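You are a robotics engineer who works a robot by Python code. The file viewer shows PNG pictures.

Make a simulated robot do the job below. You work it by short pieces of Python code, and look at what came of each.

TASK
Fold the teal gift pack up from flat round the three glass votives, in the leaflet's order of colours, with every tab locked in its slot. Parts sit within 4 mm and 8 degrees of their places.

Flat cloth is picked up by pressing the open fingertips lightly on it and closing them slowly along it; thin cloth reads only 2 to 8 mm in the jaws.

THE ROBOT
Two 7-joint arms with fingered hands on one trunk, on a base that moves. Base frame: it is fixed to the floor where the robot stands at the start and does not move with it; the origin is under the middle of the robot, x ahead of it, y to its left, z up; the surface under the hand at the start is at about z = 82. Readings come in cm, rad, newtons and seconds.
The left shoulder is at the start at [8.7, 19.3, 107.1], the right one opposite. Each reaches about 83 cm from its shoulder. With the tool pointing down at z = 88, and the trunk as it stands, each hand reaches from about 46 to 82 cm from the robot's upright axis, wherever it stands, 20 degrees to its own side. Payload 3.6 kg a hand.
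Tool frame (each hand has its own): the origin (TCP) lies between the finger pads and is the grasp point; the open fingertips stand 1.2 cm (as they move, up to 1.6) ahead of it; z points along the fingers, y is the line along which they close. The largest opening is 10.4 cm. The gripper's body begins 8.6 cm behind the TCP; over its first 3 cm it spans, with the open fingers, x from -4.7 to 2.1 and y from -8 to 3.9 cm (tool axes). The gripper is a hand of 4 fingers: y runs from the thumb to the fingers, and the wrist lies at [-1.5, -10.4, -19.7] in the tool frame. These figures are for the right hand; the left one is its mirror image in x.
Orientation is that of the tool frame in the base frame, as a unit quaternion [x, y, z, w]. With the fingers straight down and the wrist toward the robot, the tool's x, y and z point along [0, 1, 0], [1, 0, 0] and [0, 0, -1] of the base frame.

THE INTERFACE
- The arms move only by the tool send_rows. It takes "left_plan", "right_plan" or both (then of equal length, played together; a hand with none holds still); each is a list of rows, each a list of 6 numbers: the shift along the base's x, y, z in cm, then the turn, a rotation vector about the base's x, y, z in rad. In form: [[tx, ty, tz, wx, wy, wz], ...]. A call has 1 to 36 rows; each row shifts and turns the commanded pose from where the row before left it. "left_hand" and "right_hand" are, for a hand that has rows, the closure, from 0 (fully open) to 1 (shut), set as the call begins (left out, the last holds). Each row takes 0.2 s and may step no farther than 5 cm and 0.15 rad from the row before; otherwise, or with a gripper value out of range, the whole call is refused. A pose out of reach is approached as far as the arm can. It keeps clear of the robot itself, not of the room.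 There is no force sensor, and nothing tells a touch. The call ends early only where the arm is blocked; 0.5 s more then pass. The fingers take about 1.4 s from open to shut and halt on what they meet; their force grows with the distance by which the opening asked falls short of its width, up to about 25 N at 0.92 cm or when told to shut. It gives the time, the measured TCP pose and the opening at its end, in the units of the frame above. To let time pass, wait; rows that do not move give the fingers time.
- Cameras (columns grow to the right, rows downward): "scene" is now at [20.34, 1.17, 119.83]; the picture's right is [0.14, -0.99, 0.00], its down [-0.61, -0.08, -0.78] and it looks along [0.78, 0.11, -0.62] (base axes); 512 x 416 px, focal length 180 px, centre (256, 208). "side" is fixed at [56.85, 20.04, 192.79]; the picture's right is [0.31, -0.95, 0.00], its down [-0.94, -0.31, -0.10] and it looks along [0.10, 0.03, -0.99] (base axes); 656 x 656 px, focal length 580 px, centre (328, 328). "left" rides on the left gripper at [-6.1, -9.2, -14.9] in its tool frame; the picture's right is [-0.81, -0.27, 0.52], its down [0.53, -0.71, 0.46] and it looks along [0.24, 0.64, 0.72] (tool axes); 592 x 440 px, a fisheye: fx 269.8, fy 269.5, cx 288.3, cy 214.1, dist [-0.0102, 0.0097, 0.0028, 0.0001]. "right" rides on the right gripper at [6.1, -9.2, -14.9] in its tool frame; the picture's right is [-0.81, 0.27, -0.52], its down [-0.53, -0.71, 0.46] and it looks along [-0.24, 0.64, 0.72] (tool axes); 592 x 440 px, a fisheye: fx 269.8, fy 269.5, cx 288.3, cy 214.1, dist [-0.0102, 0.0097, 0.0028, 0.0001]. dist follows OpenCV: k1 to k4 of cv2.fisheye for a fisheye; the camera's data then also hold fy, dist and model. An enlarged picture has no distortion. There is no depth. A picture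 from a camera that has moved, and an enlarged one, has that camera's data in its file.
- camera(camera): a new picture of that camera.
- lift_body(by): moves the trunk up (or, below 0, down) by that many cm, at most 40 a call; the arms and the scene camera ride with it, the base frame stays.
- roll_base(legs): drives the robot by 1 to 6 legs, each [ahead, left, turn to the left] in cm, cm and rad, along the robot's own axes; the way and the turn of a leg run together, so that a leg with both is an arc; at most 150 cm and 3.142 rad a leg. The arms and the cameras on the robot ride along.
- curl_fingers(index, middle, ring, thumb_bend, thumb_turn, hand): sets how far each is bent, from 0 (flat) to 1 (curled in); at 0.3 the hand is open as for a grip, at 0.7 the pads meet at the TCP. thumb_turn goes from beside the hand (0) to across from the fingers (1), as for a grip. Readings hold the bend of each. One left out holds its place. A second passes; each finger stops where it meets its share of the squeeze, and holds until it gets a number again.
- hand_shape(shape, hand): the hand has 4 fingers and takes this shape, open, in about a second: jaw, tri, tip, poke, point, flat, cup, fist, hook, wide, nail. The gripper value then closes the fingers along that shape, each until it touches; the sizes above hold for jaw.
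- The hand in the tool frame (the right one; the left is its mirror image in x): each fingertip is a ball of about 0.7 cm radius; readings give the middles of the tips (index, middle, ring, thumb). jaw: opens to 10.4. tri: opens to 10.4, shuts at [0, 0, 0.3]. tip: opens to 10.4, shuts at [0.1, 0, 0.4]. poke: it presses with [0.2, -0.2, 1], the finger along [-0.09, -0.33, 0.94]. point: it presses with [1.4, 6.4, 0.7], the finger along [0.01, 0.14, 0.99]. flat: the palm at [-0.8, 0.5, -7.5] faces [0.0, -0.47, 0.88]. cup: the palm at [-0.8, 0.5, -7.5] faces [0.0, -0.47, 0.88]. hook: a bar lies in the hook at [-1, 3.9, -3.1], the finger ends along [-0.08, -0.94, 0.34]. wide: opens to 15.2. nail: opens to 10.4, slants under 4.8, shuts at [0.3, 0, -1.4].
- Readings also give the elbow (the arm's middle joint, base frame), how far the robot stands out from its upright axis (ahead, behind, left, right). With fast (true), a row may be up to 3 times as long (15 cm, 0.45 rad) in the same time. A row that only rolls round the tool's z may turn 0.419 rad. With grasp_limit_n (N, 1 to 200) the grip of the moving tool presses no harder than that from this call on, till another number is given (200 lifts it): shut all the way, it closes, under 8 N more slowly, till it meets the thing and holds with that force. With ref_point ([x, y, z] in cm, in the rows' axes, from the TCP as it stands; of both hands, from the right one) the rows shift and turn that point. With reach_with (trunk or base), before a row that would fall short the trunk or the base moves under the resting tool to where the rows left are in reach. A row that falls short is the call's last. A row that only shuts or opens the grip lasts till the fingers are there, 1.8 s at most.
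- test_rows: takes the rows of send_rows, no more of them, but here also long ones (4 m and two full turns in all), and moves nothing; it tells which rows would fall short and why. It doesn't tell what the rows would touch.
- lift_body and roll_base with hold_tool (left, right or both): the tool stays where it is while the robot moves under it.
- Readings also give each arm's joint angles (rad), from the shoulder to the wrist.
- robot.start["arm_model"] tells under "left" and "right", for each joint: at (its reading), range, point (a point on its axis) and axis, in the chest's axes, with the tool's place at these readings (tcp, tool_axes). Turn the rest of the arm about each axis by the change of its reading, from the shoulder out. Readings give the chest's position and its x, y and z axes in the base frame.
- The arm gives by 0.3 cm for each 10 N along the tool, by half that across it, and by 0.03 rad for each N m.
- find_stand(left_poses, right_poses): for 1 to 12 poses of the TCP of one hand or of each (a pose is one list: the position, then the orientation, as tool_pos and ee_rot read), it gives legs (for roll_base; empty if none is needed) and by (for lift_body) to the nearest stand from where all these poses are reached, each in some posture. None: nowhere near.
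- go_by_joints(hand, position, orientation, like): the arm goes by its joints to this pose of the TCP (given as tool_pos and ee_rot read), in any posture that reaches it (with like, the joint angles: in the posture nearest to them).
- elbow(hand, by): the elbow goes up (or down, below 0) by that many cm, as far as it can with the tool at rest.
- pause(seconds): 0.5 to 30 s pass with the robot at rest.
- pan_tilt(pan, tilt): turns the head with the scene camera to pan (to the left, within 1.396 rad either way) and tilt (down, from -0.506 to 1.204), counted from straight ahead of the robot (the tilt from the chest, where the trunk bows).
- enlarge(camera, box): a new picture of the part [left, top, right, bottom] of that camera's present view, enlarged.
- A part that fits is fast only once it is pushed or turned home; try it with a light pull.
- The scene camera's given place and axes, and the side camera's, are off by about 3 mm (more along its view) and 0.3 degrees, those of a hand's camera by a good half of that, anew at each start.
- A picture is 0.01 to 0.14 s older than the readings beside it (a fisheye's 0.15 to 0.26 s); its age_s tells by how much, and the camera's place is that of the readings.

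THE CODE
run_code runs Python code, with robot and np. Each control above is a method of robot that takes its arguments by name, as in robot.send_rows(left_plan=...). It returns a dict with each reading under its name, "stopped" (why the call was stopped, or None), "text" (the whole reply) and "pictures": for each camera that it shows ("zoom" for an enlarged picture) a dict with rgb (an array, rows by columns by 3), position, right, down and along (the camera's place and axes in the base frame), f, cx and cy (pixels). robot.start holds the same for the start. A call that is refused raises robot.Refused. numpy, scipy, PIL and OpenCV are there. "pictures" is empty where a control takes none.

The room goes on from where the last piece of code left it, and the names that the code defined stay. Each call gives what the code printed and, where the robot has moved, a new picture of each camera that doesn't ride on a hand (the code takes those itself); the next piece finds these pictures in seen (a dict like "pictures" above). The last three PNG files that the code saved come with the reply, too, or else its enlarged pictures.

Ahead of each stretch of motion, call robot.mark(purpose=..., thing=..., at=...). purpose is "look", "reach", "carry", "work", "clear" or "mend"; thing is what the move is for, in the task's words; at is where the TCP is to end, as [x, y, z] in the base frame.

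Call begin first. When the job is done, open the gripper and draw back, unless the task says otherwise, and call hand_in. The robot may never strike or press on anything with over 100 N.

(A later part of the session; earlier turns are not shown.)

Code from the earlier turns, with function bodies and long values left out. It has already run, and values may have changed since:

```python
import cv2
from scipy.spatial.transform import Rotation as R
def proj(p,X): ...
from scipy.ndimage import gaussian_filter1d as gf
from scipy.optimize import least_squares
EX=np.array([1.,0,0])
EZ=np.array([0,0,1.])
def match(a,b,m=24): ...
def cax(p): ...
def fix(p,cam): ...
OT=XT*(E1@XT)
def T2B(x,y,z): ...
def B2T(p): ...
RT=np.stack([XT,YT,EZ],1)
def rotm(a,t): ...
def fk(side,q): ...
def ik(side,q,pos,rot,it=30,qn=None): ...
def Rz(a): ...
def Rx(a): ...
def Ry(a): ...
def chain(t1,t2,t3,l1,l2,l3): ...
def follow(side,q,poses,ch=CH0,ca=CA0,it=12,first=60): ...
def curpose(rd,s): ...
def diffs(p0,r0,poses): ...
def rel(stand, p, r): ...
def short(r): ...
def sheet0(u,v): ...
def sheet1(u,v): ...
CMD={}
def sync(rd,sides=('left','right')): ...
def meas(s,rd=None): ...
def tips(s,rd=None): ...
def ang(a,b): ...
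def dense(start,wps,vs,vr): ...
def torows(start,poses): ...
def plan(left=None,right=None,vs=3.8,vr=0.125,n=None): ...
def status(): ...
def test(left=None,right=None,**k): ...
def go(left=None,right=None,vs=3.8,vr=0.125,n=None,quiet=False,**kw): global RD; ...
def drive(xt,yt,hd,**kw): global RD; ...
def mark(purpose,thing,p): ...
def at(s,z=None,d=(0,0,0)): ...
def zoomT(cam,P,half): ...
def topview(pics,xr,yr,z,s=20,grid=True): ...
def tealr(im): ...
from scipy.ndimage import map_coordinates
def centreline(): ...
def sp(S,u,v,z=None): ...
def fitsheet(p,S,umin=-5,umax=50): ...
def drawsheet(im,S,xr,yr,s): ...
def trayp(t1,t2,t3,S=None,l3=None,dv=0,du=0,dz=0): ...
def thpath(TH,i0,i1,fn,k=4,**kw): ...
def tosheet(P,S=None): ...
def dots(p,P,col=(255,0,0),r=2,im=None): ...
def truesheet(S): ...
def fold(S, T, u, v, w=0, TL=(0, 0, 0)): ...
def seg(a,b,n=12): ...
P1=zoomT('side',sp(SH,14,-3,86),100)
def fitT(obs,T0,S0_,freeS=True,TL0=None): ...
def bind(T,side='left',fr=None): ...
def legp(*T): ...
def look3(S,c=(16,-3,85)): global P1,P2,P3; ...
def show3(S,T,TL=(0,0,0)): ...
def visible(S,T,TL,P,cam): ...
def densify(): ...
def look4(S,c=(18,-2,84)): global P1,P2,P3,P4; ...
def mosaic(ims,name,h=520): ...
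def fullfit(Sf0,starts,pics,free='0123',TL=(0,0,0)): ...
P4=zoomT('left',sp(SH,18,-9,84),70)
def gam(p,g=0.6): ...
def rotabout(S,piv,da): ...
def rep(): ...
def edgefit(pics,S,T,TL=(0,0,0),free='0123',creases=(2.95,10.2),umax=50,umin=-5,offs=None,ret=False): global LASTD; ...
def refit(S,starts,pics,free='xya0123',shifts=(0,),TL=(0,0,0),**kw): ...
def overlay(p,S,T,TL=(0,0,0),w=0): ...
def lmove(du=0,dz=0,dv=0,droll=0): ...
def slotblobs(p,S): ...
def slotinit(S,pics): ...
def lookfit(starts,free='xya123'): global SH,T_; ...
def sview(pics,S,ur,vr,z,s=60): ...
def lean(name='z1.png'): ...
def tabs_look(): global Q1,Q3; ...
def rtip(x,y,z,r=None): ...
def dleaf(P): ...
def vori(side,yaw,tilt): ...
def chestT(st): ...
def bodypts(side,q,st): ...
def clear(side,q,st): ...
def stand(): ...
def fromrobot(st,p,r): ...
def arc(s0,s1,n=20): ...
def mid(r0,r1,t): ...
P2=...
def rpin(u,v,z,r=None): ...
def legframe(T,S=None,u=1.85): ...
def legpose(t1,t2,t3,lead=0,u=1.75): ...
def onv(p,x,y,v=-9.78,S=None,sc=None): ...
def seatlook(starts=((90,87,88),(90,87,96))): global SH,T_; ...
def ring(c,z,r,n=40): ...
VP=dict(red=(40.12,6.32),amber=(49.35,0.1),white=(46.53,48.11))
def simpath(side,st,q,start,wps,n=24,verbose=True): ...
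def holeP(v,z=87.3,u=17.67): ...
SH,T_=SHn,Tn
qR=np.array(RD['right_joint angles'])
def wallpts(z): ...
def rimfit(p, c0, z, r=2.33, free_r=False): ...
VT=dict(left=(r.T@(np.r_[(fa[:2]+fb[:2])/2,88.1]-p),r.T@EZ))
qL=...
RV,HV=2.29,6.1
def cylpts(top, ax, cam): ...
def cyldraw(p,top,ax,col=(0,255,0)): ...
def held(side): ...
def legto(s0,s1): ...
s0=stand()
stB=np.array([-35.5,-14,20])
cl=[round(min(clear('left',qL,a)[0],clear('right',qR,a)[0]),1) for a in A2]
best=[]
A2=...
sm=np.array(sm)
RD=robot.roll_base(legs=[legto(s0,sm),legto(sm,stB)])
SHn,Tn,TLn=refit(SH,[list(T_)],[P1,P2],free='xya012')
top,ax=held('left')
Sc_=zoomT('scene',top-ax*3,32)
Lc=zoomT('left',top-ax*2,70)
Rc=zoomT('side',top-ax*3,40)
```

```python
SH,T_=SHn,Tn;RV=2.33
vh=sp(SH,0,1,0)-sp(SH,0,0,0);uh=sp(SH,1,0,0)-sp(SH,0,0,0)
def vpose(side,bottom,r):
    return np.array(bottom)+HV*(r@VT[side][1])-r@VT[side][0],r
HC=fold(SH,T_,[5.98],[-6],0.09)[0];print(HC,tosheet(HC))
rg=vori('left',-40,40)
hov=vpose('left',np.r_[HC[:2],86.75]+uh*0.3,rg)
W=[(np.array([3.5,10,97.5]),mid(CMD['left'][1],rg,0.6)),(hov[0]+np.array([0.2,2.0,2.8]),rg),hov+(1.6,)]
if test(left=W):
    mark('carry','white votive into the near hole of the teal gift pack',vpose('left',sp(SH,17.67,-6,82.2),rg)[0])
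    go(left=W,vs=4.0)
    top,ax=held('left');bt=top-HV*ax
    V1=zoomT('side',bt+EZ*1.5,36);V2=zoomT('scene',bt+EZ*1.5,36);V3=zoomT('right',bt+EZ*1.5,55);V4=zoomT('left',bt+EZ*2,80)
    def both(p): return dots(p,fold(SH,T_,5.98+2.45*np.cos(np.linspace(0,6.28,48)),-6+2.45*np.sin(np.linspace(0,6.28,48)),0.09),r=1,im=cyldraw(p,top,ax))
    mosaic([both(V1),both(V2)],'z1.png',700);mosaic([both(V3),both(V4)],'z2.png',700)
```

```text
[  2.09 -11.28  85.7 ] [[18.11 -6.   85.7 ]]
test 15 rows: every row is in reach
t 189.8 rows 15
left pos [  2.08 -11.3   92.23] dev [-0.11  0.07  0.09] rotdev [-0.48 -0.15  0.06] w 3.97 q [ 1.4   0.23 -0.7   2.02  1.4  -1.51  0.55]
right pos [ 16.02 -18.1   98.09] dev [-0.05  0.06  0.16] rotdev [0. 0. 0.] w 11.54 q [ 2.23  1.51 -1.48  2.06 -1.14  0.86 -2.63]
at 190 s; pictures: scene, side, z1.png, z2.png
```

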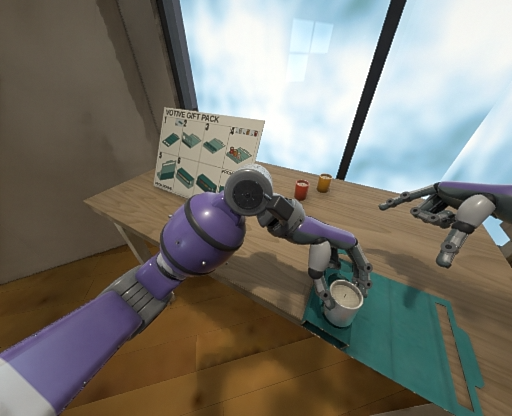

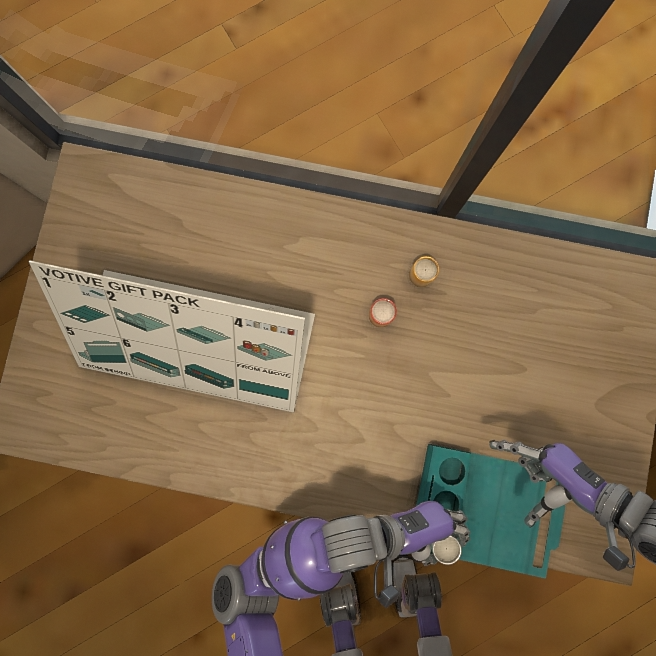

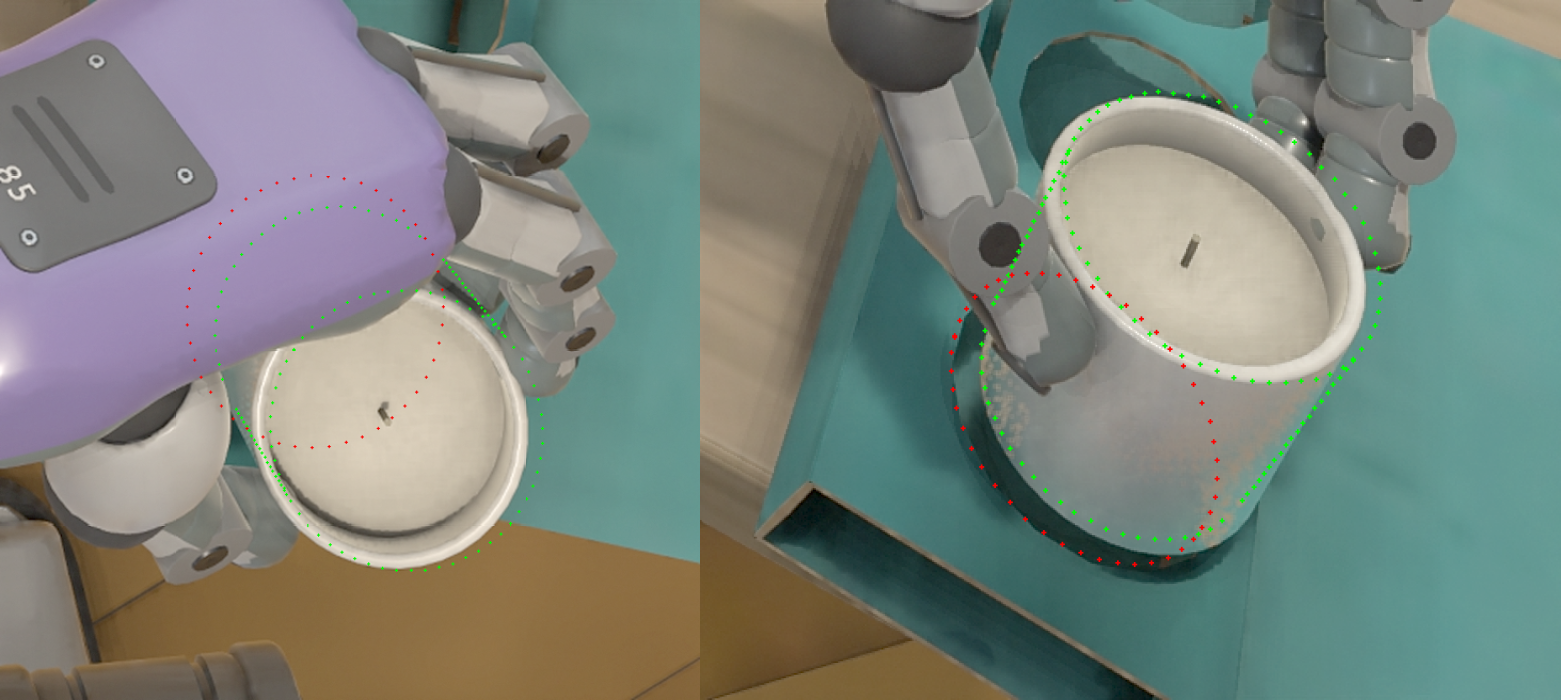

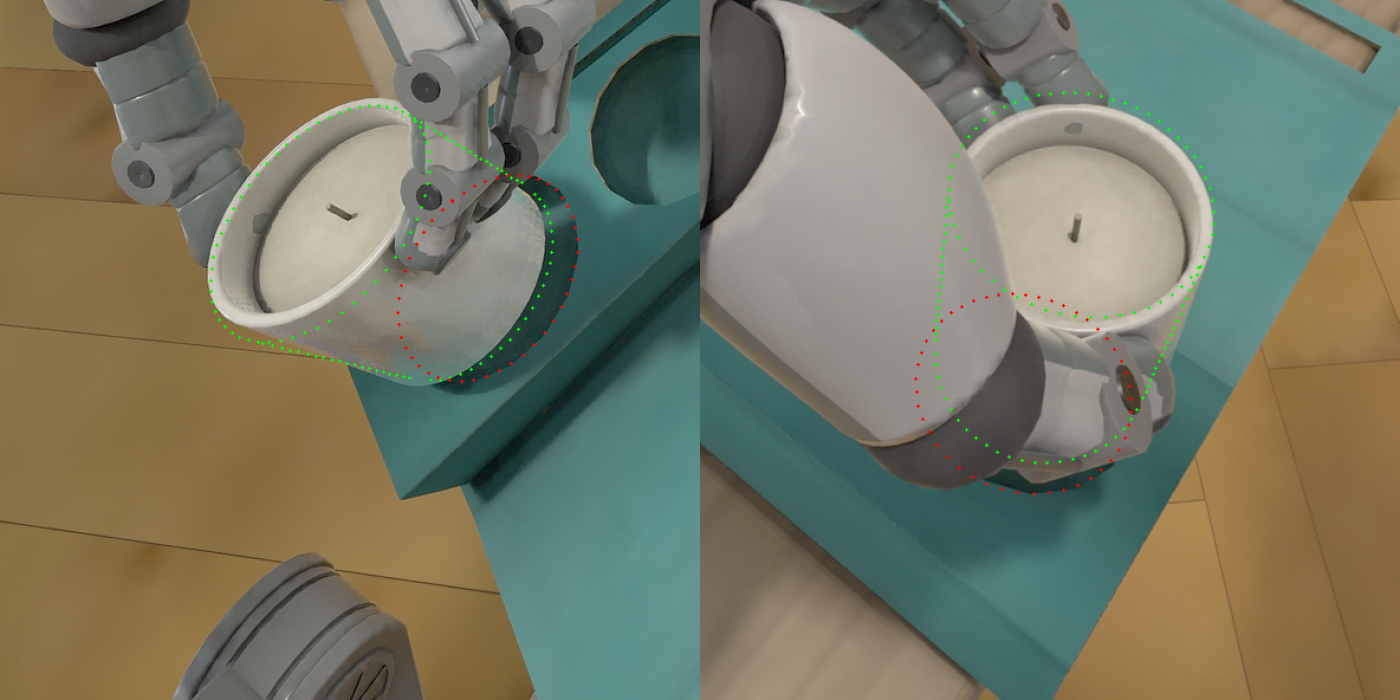

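```python
def logim(p,s=1.0):
    if '_g' not in p: p['_g']=gf(gf(np.log(np.asarray(p['rgb']).astype(float)+10),s,axis=0),s,axis=1)
    return p['_g']
def pj(p,P,off=None): return proj(p,OT+np.atleast_2d(P)@RT.T-(p.get('_off',0) if off is None else off))
def edges(p,P,Tn,win):
    g=logim(p);q=pj(p,P);t=pj(p,P+0.05*Tn)-q;t/=np.linalg.norm(t,axis=1)[:,None]+1e-9;n=np.c_[-t[:,1],t[:,0]]
    sc=p['f']/np.linalg.norm(P.mean(0)-B2T(p['position']));ds=np.arange(-win*sc,win*sc+.01,0.5)
    Q=q[:,None]+n[:,None]*ds[None,:,None]-0.5
    pr=sum(np.stack([map_coordinates(g[...,k],[Q[...,1]+j*t[:,1:2],Q[...,0]+j*t[:,0:1]],order=1,mode='nearest') for k in range(3)],-1) for j in(-2,0,2))/3
    d=np.linalg.norm(np.gradient(pr,axis=1),axis=2)*np.exp(-0.5*(ds/(win*sc))**2);i=d.argmax(1);m=d.max(1)
    h,w=g.shape[:2];ok=(i>0)&(i<len(ds)-1)&(m>0.008)&(q[:,0]>3)&(q[:,0]<w-3)&(q[:,1]>3)&(q[:,1]<h-3)
    return ok,q+n*ds[i][:,None],n,sc,np.minimum(m/0.03,1)
def cylT(top,ax,cam):
    P,O,K=cylpts(top,ax,cam);Tn=np.where((K==1)[:,None],ax,np.cross(ax,O));return P,Tn,K
def cylfit(pics,top,ax,wins=(0.35,0.2,0.12,0.08),prior=0.15):
    e1=np.cross(ax,EX);e1/=np.linalg.norm(e1);e2=np.cross(ax,e1);x=np.zeros(5)
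    def pose(x): a=ax+x[3]*e1+x[4]*e2;return top+x[:3],a/np.linalg.norm(a)
    for win in wins:
        ob=[]
        for p in pics:
            P,Tn,K=cylT(*pose(x),B2T(p['position']));ob.append(edges(p,P,Tn,win))
        def res(x):
            r=[]
            for p,(ok,q,n,sc,w) in zip(pics,ob):
                P=cylpts(*pose(x),B2T(p['position']))[0];r.append((((pj(p,P)-q)*n).sum(1)/sc*w)[ok])
            return np.r_[np.concatenate(r),x[:3]*prior*0.3,x[3:]*prior]
        x=least_squares(res,x,loss='cauchy',f_scale=max(win/4,0.025)).x
    return pose(x)
def pdraw(p,sets):
    im=np.ascontiguousarray(gam(p))
    for P,col in sets:
        for q in pj(p,P): cv2.circle(im,(int(round(q[0]-.5)),int(round(q[1]-.5))),1,col,-1)
    return im
def holering(v,r=2.45,w=0.09): t=np.linspace(0,6.28,48);return fold(SH,T_,5.98+r*np.cos(t),v+r*np.sin(t),-w)
print('w sign: top surface z',fold(SH,T_,[5.98],[-6],-0.09)[0],fold(SH,T_,[5.98],[-6],0.09)[0])
def vlook(side,v,cams=('side','scene','right','left'),refit_=True):
    global SH,T_,VZ
    top,ax=held(side);bt=top-HV*ax
    half=dict(side=85,scene=80,right=110,left=130);hz=dict(side=36,scene=36,right=55,left=80)
    if side=='right': half['left'],half['right'],hz['left'],hz['right']=110,130,55,80
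    G=[zoomT(c,sp(SH,18,0.5*v,84.5),half[c]) for c in cams]
    if refit_:
        SH,T_,_=refit(SH,[list(T_)],G,free='xya0',umax=21.4)
    VZ=[zoomT(c,bt+EZ*1.8,hz[c]) for c in cams]
    for a,b in zip(VZ,G): a['_off']=b.get('_off',np.zeros(3))
    print('offs',[np.round(b['_off'],2) for b in VZ])
    top,ax=cylfit(VZ,top,ax);bt=top-HV*ax
    p,r=meas(side);VT[side]=(r.T@(top-p),r.T@ax)
    hc=fold(SH,T_,[5.98],[v],-0.09)[0];a=np.radians(SH[2])
    print('bottom',tosheet(bt)[0],'hole',tosheet(hc)[0],'tilt u,v',np.degrees([ax@uh,ax@vh]),'VT',VT[side][0])
    ims=[pdraw(p,[(cylpts(top,ax,B2T(p['position']))[0],(0,255,0)),(holering(v),(255,0,0))]) for p in VZ]
    mosaic(ims[:2],'z1.png',700)
    if len(ims)>2: mosaic(ims[2:],'z2.png',700)
    return bt,ax,hc
T_=np.array([8.0,91.8,87.8,91])
bt,ax,hc=vlook('left',-6)
```

```text
w sign: top surface z [  2.08 -11.31  85.88] [  2.09 -11.28  85.7 ]
   [  8.2    6.54 -90.31] [ 5.57 91.8  87.8  91.  ] 276.2 [0. 0. 0.] 0.522
offs [array([-0., -0.,  0.]), array([ 0.09,  0.02, -0.02]), array([ 0.03, -0.14,  0.03]), array([0.08, 0.09, 0.19])]
bottom [18.2  -6.32 86.78] hole [18.   -6.   85.72] tilt u,v [-3.4   1.57] VT [-0.46 -0.12 -0.45]
at 190 s; pictures: z1.png, z2.png
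```

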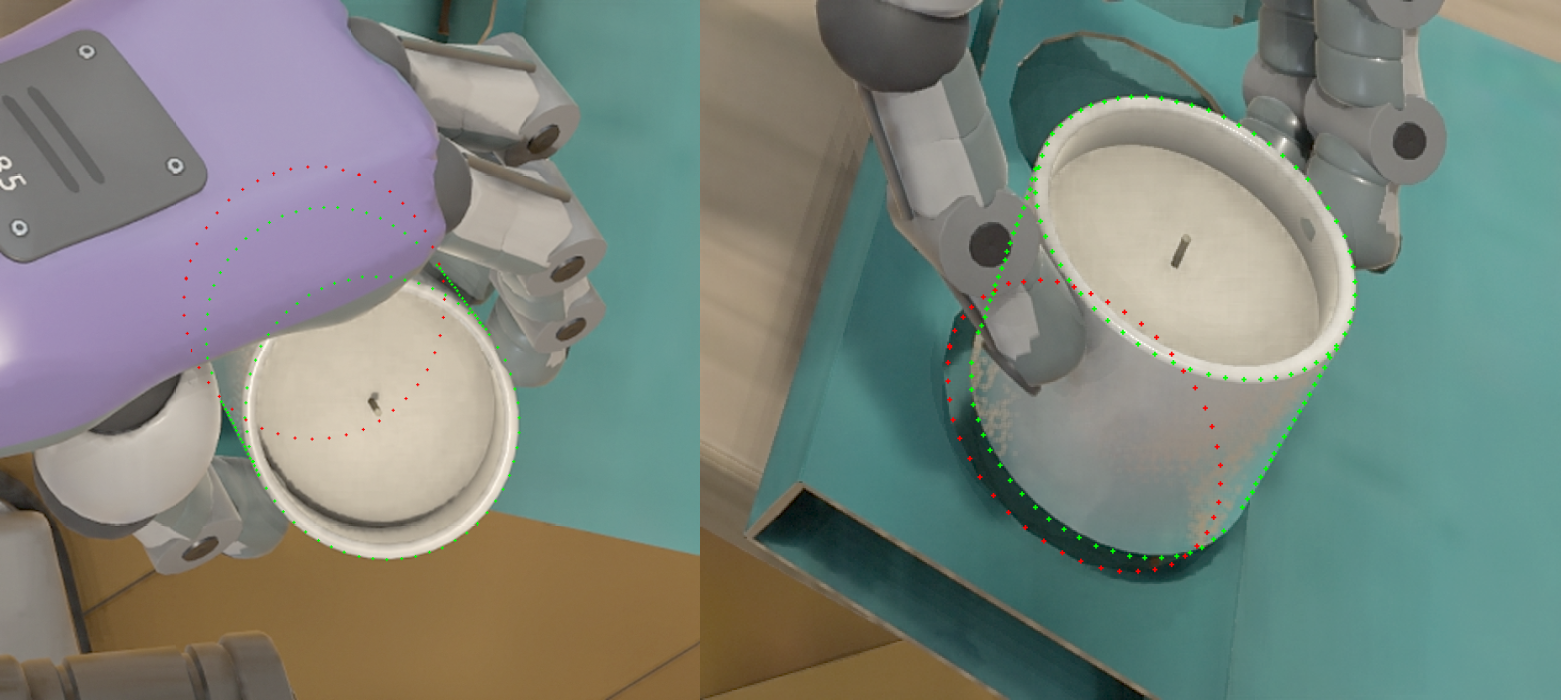

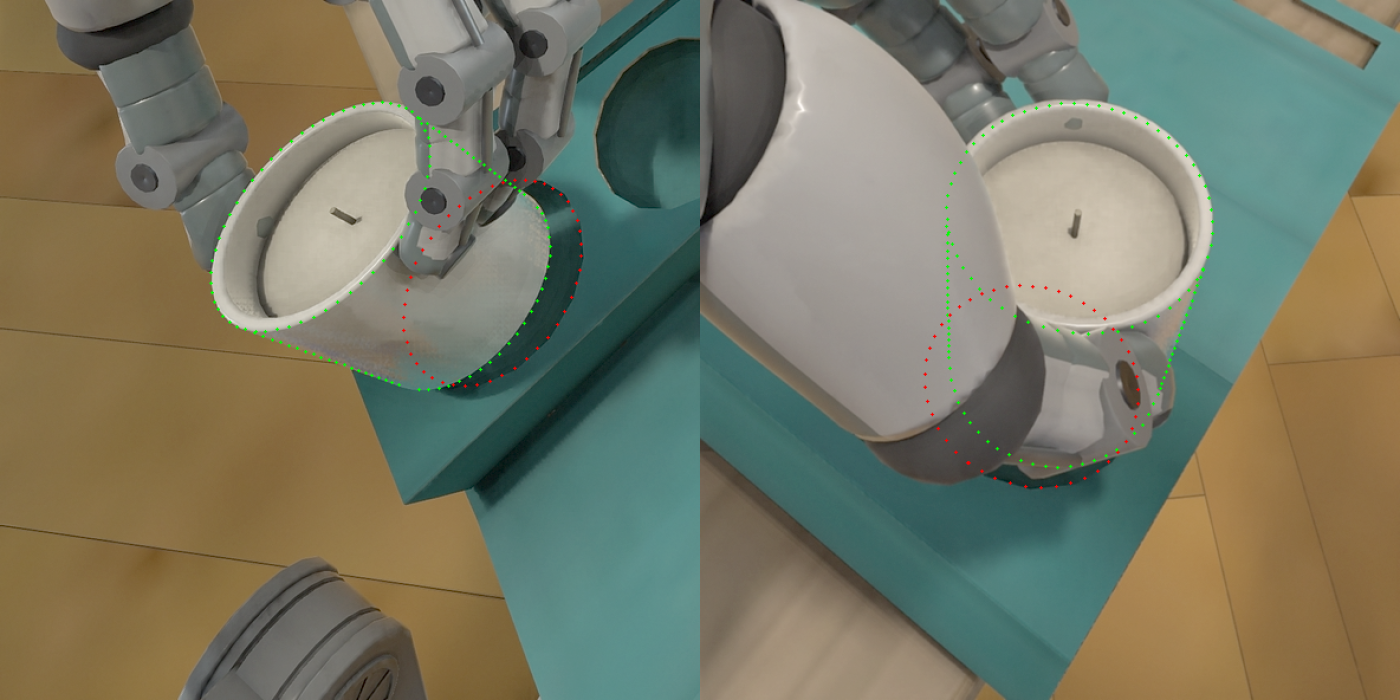

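```python
SH=np.array([8.25,6.78,-90.53]);T_=np.array([8.0,91.8,87.8,91])
def hidden(P,cam,top,ax):
    out=np.zeros(len(P),bool)
    for s in np.linspace(0,14,71):
        d=cam-P;X=P+d/np.linalg.norm(d,axis=1)[:,None]*s-top;h=X@ax;out|=(h<0.1)&(h>-HV-0.1)&(np.linalg.norm(X-np.outer(h,ax),axis=1)<RV+0.12)
    return out
def holefit(pics,v,top,ax,r=2.47):
    P0=holering(v,r);c0=P0.mean(0);nrm=np.cross(P0[0]-c0,P0[12]-c0);nrm/=np.linalg.norm(nrm);Tn=np.cross(nrm,P0-c0);Tn/=np.linalg.norm(Tn,axis=1)[:,None];x=np.zeros(3)
    for win in (0.3,0.18,0.1):
        ob=[]
        for p in pics:
            cam=B2T(p['position']);ok,q,n,sc,w=edges(p,P0+x,Tn,win);d=(cam-c0)/np.linalg.norm((cam-c0)[:2])
            ok&=~hidden(P0+x,cam,top,ax)&((P0-c0)[:,:2]@d[:2]>-0.6);ob.append((ok,q,n,sc,w))
        f=lambda x:np.r_[np.concatenate([(((pj(p,P0+x)-q)*n).sum(1)/sc*w)[ok] for p,(ok,q,n,sc,w) in zip(pics,ob)]),x*[0.05,0.05,0.3]]
        x=least_squares(f,x,loss='cauchy',f_scale=max(win/4,0.025)).x
    print('hole shift',x,[int(o[0].sum()) for o in ob]);return x
def vlook(side,v,cams=('side','scene','right','left')):
    global VZ
    top,ax=held(side);bt=top-HV*ax;hz=dict(side=36,scene=36,right=55,left=55);hz[side]=80
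    VZ=[zoomT(c,bt+EZ*1.8,hz[c]) for c in cams]
    top,ax=cylfit(VZ,top,ax);bt=top-HV*ax
    p,r=meas(side);VT[side]=(r.T@(top-p),r.T@ax)
    x=holefit(VZ[1:],v,top,ax) if bt[2]>85 else np.zeros(3)
    hc=fold(SH,T_,[5.98],[v],-0.09)[0]+x
    print('bottom',tosheet(bt)[0],'hole',tosheet(hc)[0],'tilt u,v',np.degrees([ax@uh,ax@vh]),'VT',VT[side][0])
    ims=[pdraw(p,[(cylpts(top,ax,B2T(p['position']))[0],(0,255,0)),(holering(v)+x,(255,0,0))]) for p in VZ]
    mosaic(ims[:2],'z1.png',700)
    if len(ims)>2: mosaic(ims[2:],'z2.png',700)
    return bt,ax,hc
bt,ax,hc=vlook('left',-6)
```

```text
hole shift [ 0.   -0.   -0.12] [20, 22, 10]
bottom [18.49 -6.32 86.76] hole [18.16 -6.   85.74] tilt u,v [-3.42  1.01] VT [-0.5  -0.16 -0.39]
at 190 s; pictures: z1.png, z2.png
```

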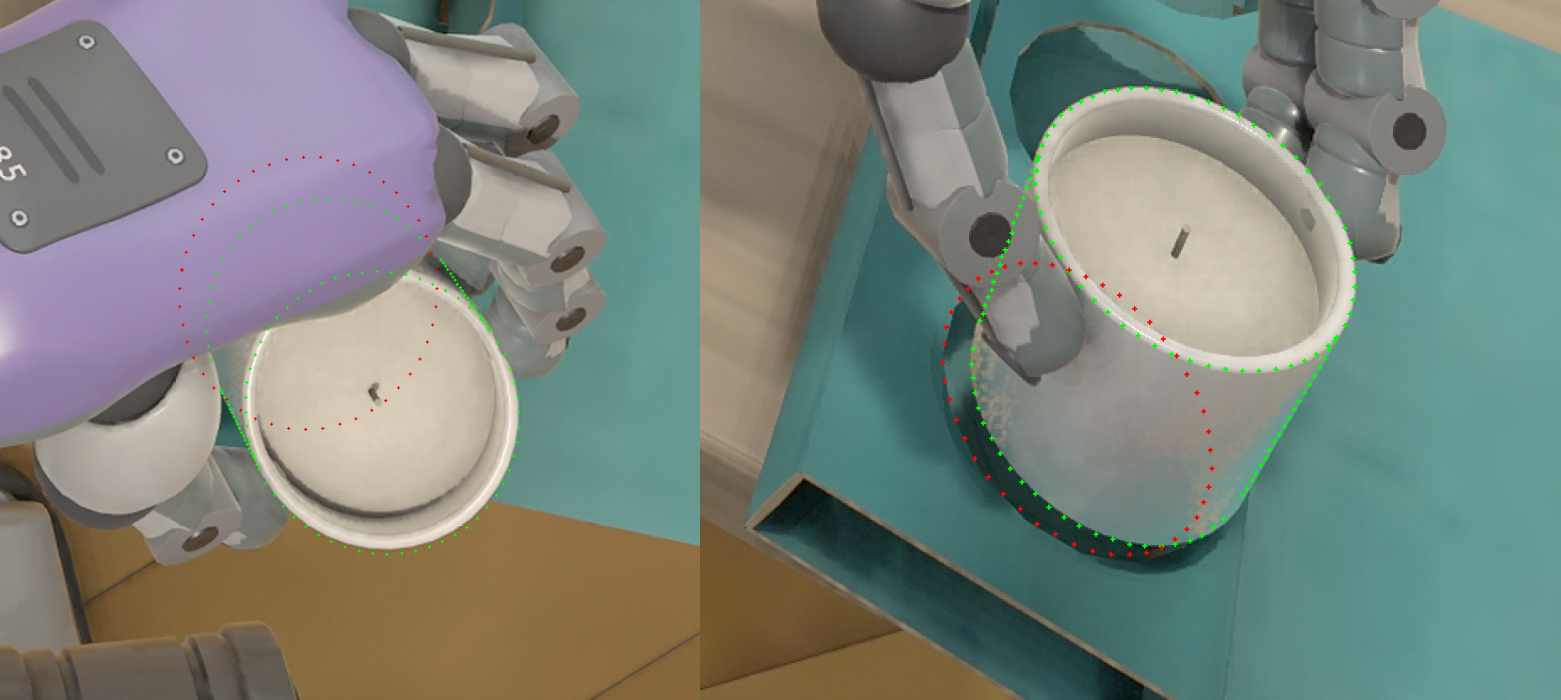

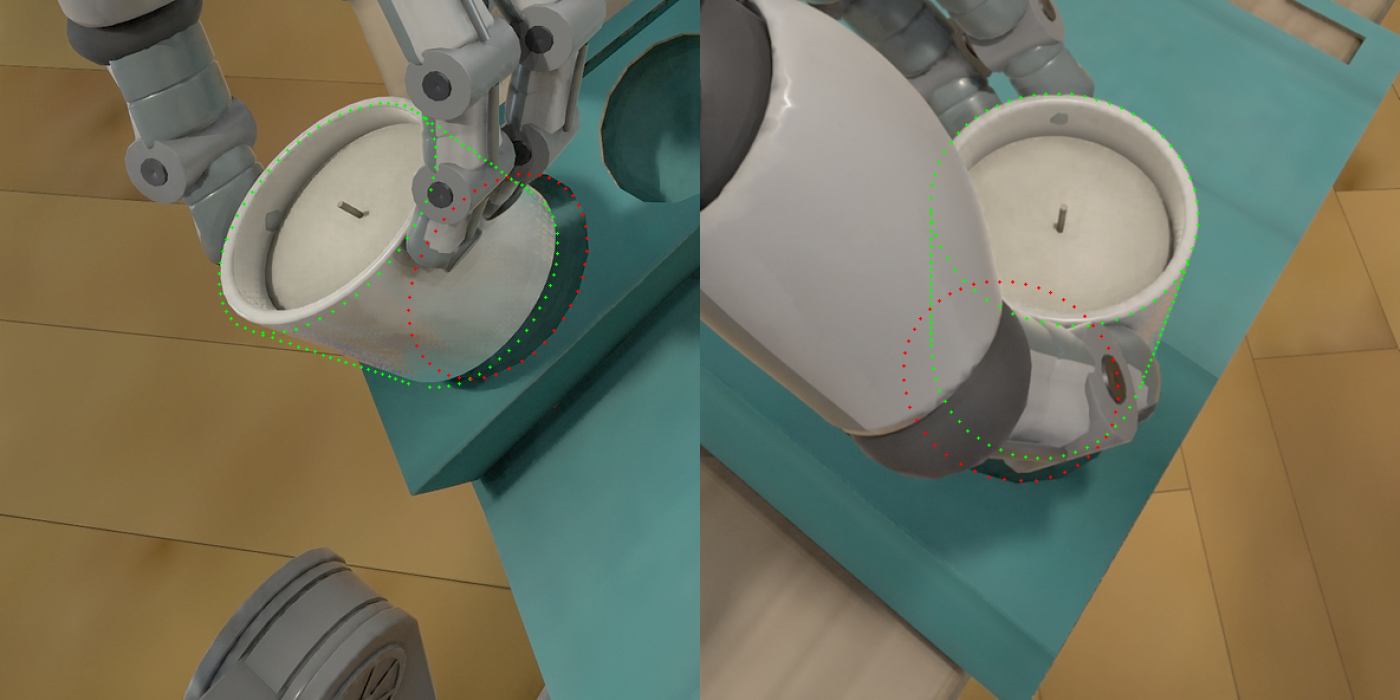

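```python
def vmove(side,du=0,dv=0,dz=0,tu=0,tv=0,base=None):
    # shift the held votive's bottom, and lean its top toward +u / +v by tu, tv degrees about the bottom
    p,r=base or CMD[side];b=p+r@(VT[side][0]-HV*VT[side][1])
    Q=R.from_rotvec(np.radians(vh*tu-uh*tv)).as_matrix()
    return b+uh*du+vh*dv+EZ*dz+Q@(p-b),Q@r
w1=vmove('left',du=0.05,dv=0.33,dz=-0.35,tv=-1.0)
w2=vmove('left',du=0.0,dv=0.33,dz=-0.8,tv=-1.0)
w3=vmove('left',du=-0.28,dv=0.33,dz=-1.0,tu=2,tv=-1.0)
w4=vmove('left',du=-0.28,dv=0.33,dz=-1.55,tu=5,tv=-1.0)
go(left=[w1+(0.35,),w2+(0.35,),w3+(0.25,),w4+(0.35,)],vr=0.04)
bt,ax,hc=vlook('left',-6)
```

```text
t 191.6 rows 7
left pos [  2.38 -11.37  90.79] dev [-0.04  0.19  0.19] rotdev [-0.06  0.04 -0.03] w 3.97 q [ 1.43  0.22 -0.76  2.01  1.34 -1.54  0.55]
right pos [ 16.02 -18.11  98.09] dev [-0.05  0.05  0.16] rotdev [0. 0. 0.] w 11.54 q [ 2.23  1.51 -1.48  2.06 -1.14  0.86 -2.63]
hole shift [ 0.01  0.08 -0.07] [19, 14, 12]
bottom [18.02 -5.94 85.19] hole [18.08 -5.99 85.79] tilt u,v [3.15 0.55] VT [-0.47 -0.07 -0.26]
at 192 s; pictures: scene, side, z1.png, z2.png
```

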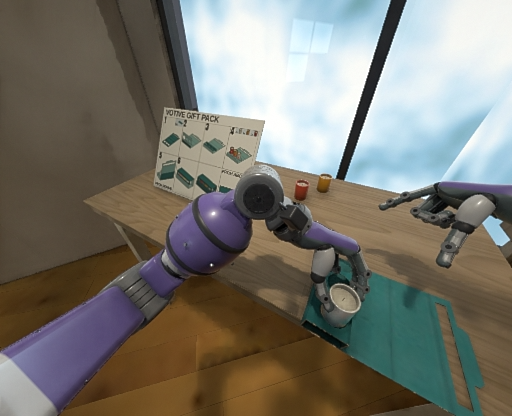

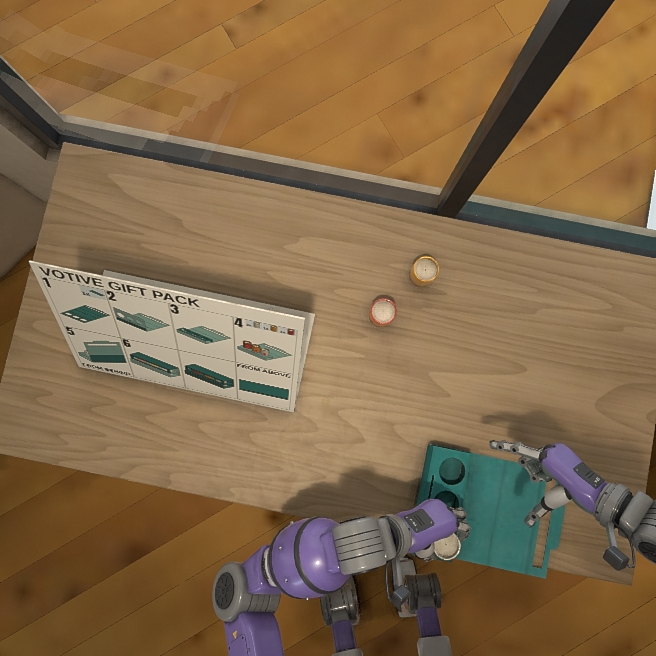

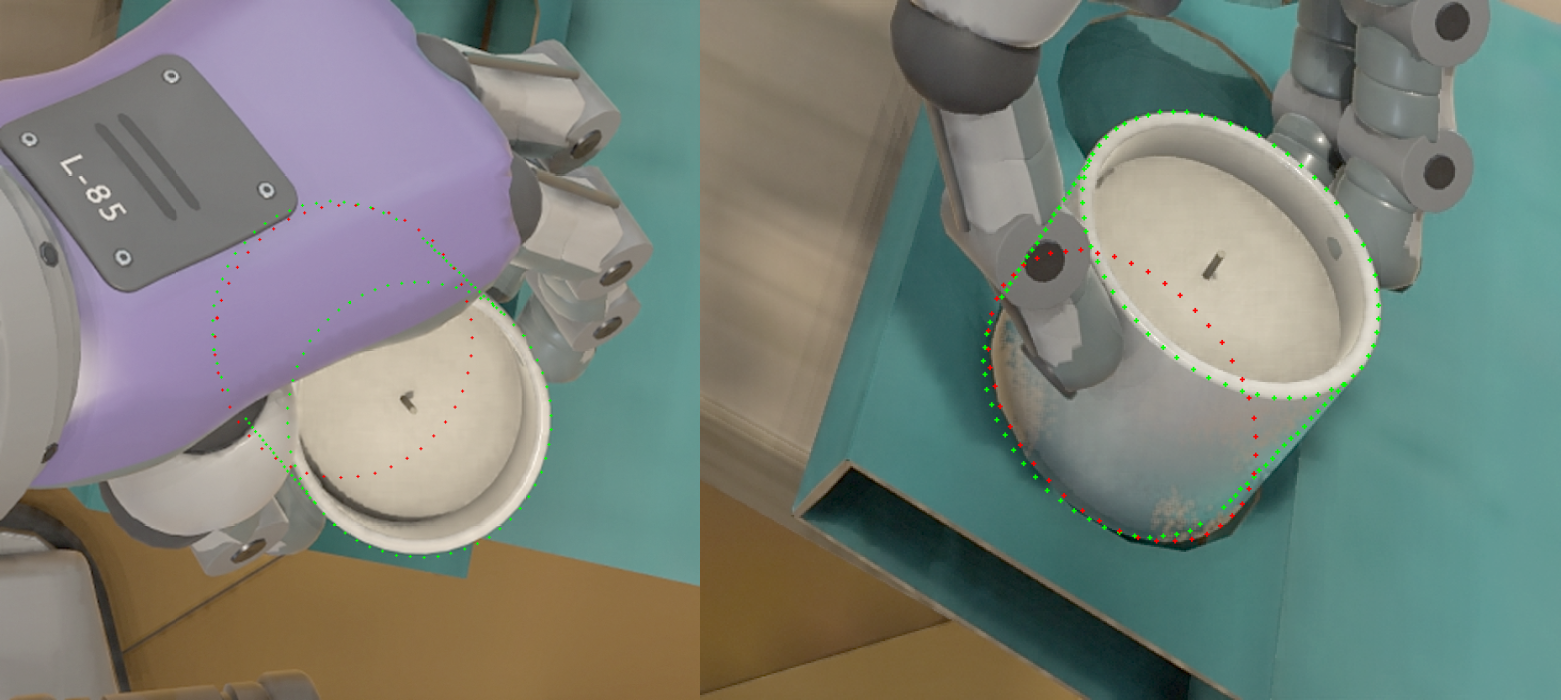

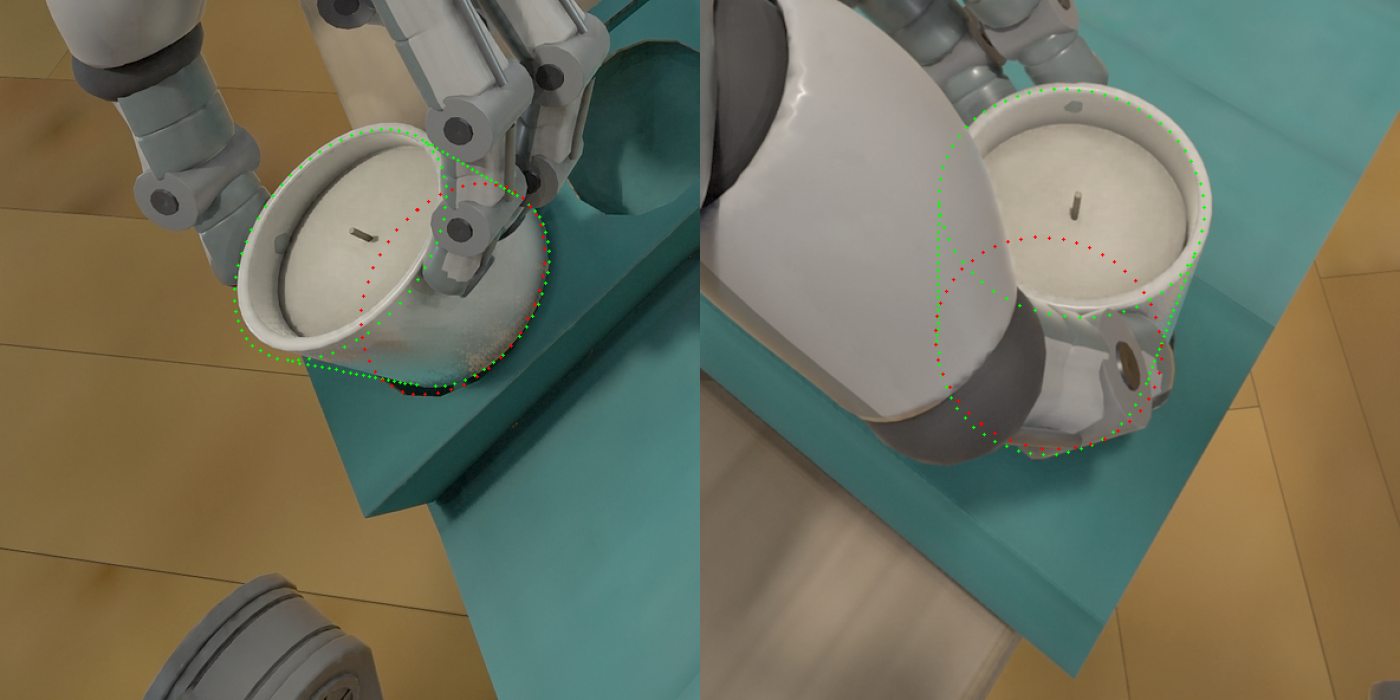

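```python
w1=vmove('left',du=0.0,dv=-0.03,dz=-2.2,tu=-0.3)
w2=vmove('left',du=-0.36,dv=-0.03,dz=-3.12,tu=-2.2)
print(w2[0])
go(left=[w1+(0.9,),w2+(0.35,)],vr=0.04)
T_=np.array([0,91.8,87.8,91])
bt,ax,hc=vlook('left',-6)
look4(SH);mosaic([gam(P1),gam(P2)],'z3.png',620)
```

```text
[  2.4  -10.99  87.48]
t 193.4 rows 7
left pos [  2.4  -10.85  87.68] dev [-0.    0.14  0.2 ] rotdev [-0.    0.1   0.27] w 3.97 q [ 1.34  0.27 -0.76  2.    1.32 -1.48  0.46]
right pos [ 16.02 -18.11  98.09] dev [-0.05  0.05  0.16] rotdev [0. 0. 0.] w 11.54 q [ 2.23  1.51 -1.48  2.06 -1.14  0.86 -2.63]
bottom [17.89 -5.87 82.09] hole [17.67 -6.   85.37] tilt u,v [-0.96  0.15] VT [-0.45 -0.08 -0.29]
at 193 s; pictures: scene, side, z1.png, z2.png, z3.png
```

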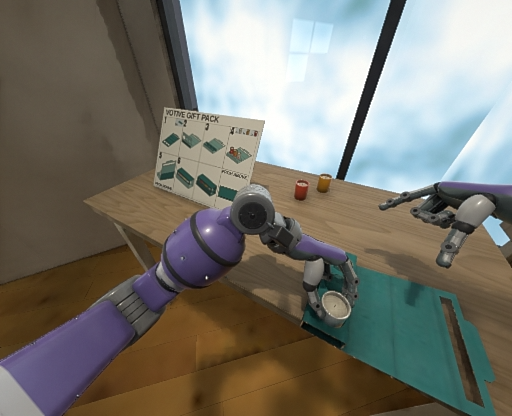

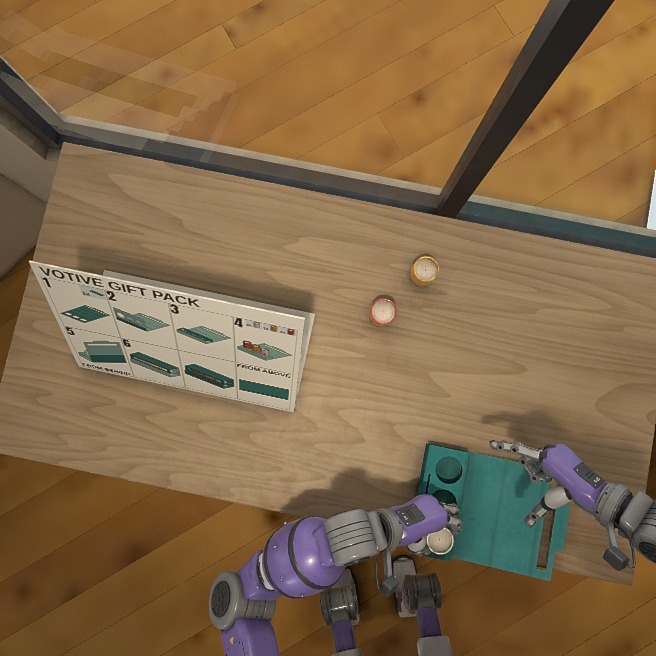

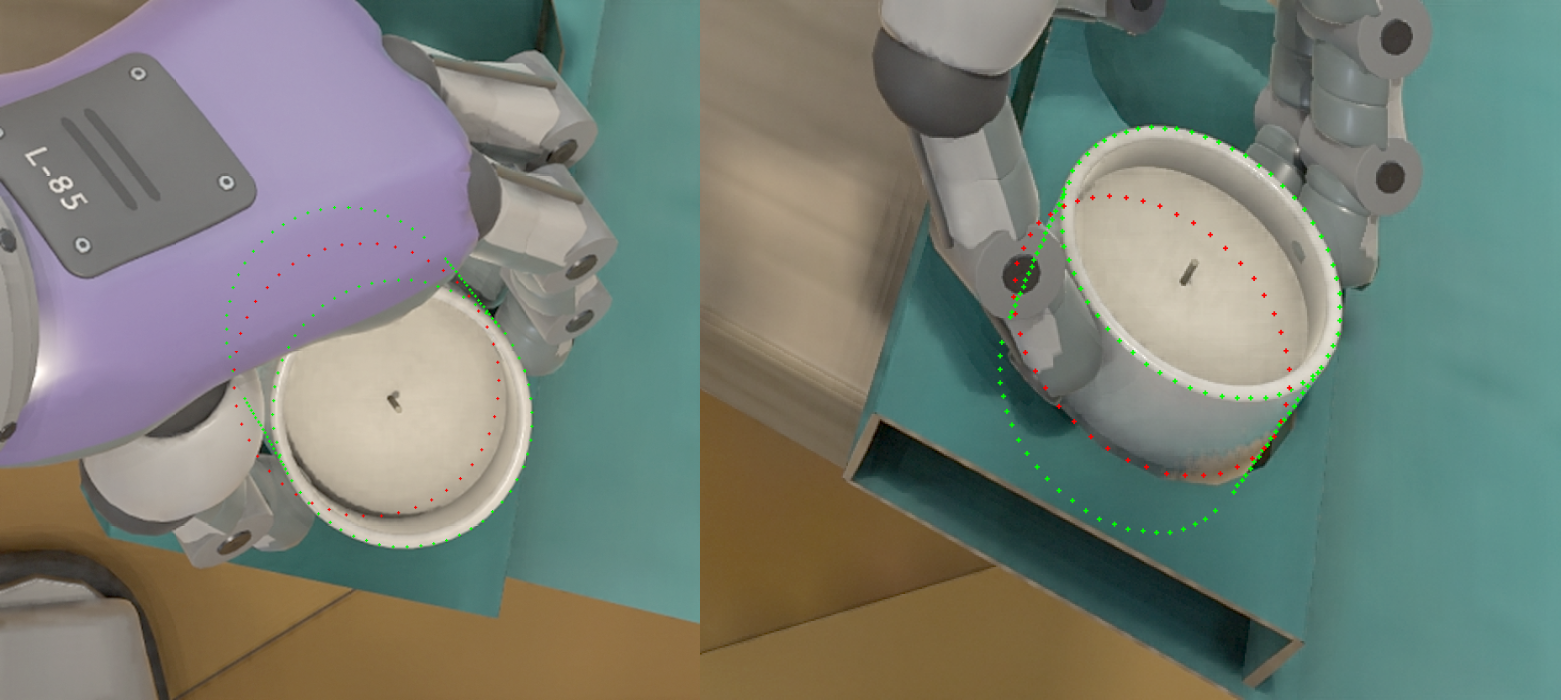

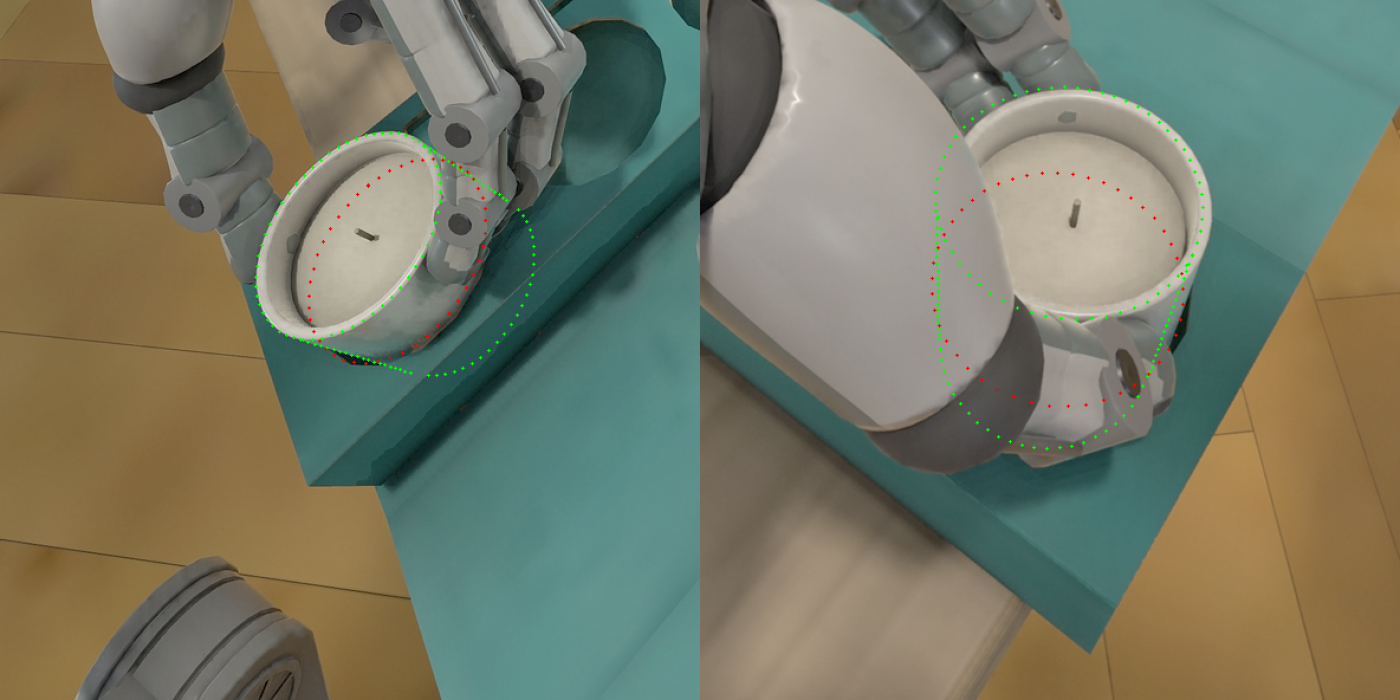

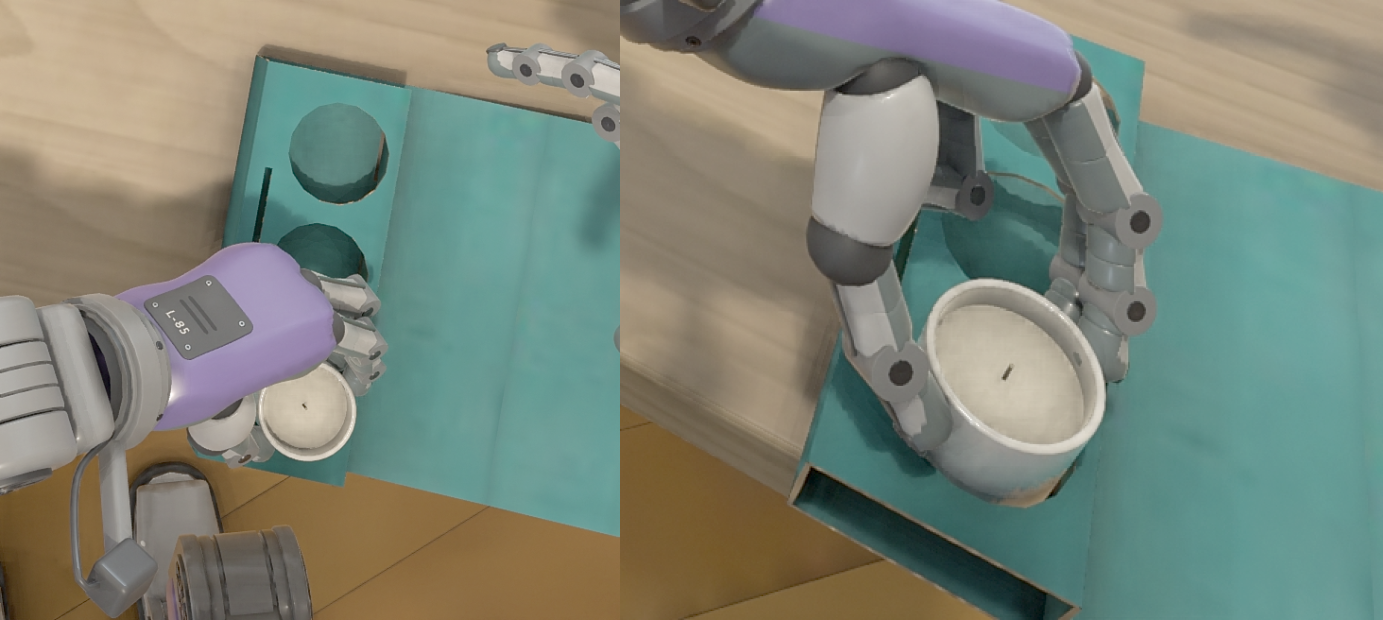

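```python
pL,rL=CMD['left']
mark('clear','white votive',pL-rL[:,2]*4)
RD=robot.send_rows(left_plan=[[0]*6],left_hand=0.42);print(RD['left_gripper_width'])
RD=robot.hand_shape(shape='tri',hand='right');print(RD['right_fingertips'],RD['right_gripper_width'])
r1=vori('right',-25,40);GPr=np.array([0,0,0.37])
pa=np.array([49.35,0.1,86.9])-r1@GPr
WL=[(pL+EZ*2.2-rL[:,2]*1.0,rL,1.6),(pL+np.array([0.8,4,7.5]),rL),(np.array([-1,10,97.]),vori('left',-35,40))]
WR=[(np.array([38,-10,96.]),mid(CMD['right'][1],r1,0.7)),(pa-r1[:,2]*4.0,r1)]
if test(left=WL,right=WR+[(pa,r1)]):
    mark('reach','amber votive',pa)
    go(left=WL,right=WR,right_hand=0.28,vs=3.6)
    A=zoomT('side',[48,-2,88],55);B=zoomT('right',[49.35,0.1,86],90);C=zoomT('scene',[49.35,0.1,86],25)
    top,ax=cylfit([A,B,C],np.array([49.35,0.1,88.1]),EZ.astype(float),prior=0.3);print(top,ax)
    print(rimfit(A,VP['amber'],88.1),rimfit(B,VP['amber'],88.1))
    mosaic([cyldraw(p,top,ax) for p in (A,B,C)],'z1.png',560)
    look4(SH)
    SHn,Tn,TLn=refit(SH,[[0,91.8,87.8,91]],[P1,P2,P4],free='xya0124',TL=(8,0,0))
    mosaic([overlay(P1,SHn,Tn,TLn),overlay(P2,SHn,Tn,TLn),overlay(P4,SHn,Tn,TLn)],'z2.png',560)
```

```text
6.0
[[0.9, 5.84, 0.24], [-0.92, 5.6, 0.39], [-2.48, -0.79, -5.62], [-0.02, -6.03, 0.14]] 9.56
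test 12 rows: every row is in reach
t 199.3 rows 12
left pos [-0.9   9.98 96.93] dev [ 0.1  -0.02 -0.07] rotdev [-0.16  0.05  0.12] w 6.02 q [ 1.36  0.66 -0.27  1.97  1.83 -1.72  0.33]
right pos [48.24 -2.54 90.17] dev [ 0.08 -0.1  -0.08] rotdev [-0.05 -0.03 -0.04] w 7.39 q [ 2.12  0.45 -1.58  0.89 -2.18  0.77 -1.4 ]
[49.41  0.05 87.96] [0.01 0.   1.  ]
[49.32  0.1   2.33] [49.35 -0.01  2.33]
Traceback (most recent call last):
  File "code128", line 17, in <module>
    look4(SH)
    ~~~~~^^^^
  File "code39", line 7, in look4
    P1=zoomT('side',sp(S,*c),85);P2=zoomT('scene',sp(S,*c),50);P3=zoomT('right',sp(S,18,-1,84),130);P4=zoomT('left',sp(S,18,-9,84),95)
                                                                  ~~~~~^^^^^^^^^^^^^^^^^^^^^^^^^^^^
  File "code23", line 6, in zoomT
    return fix(robot.enlarge(camera=cam,box=b)['pictures']['zoom'],cam)
               ~~~~~~~~~~~~~^^^^^^^^^^^^^^^^^^
Refused: 568 is not a number from 0 to 440
at 199 s; pictures: scene, side, z1.png
```

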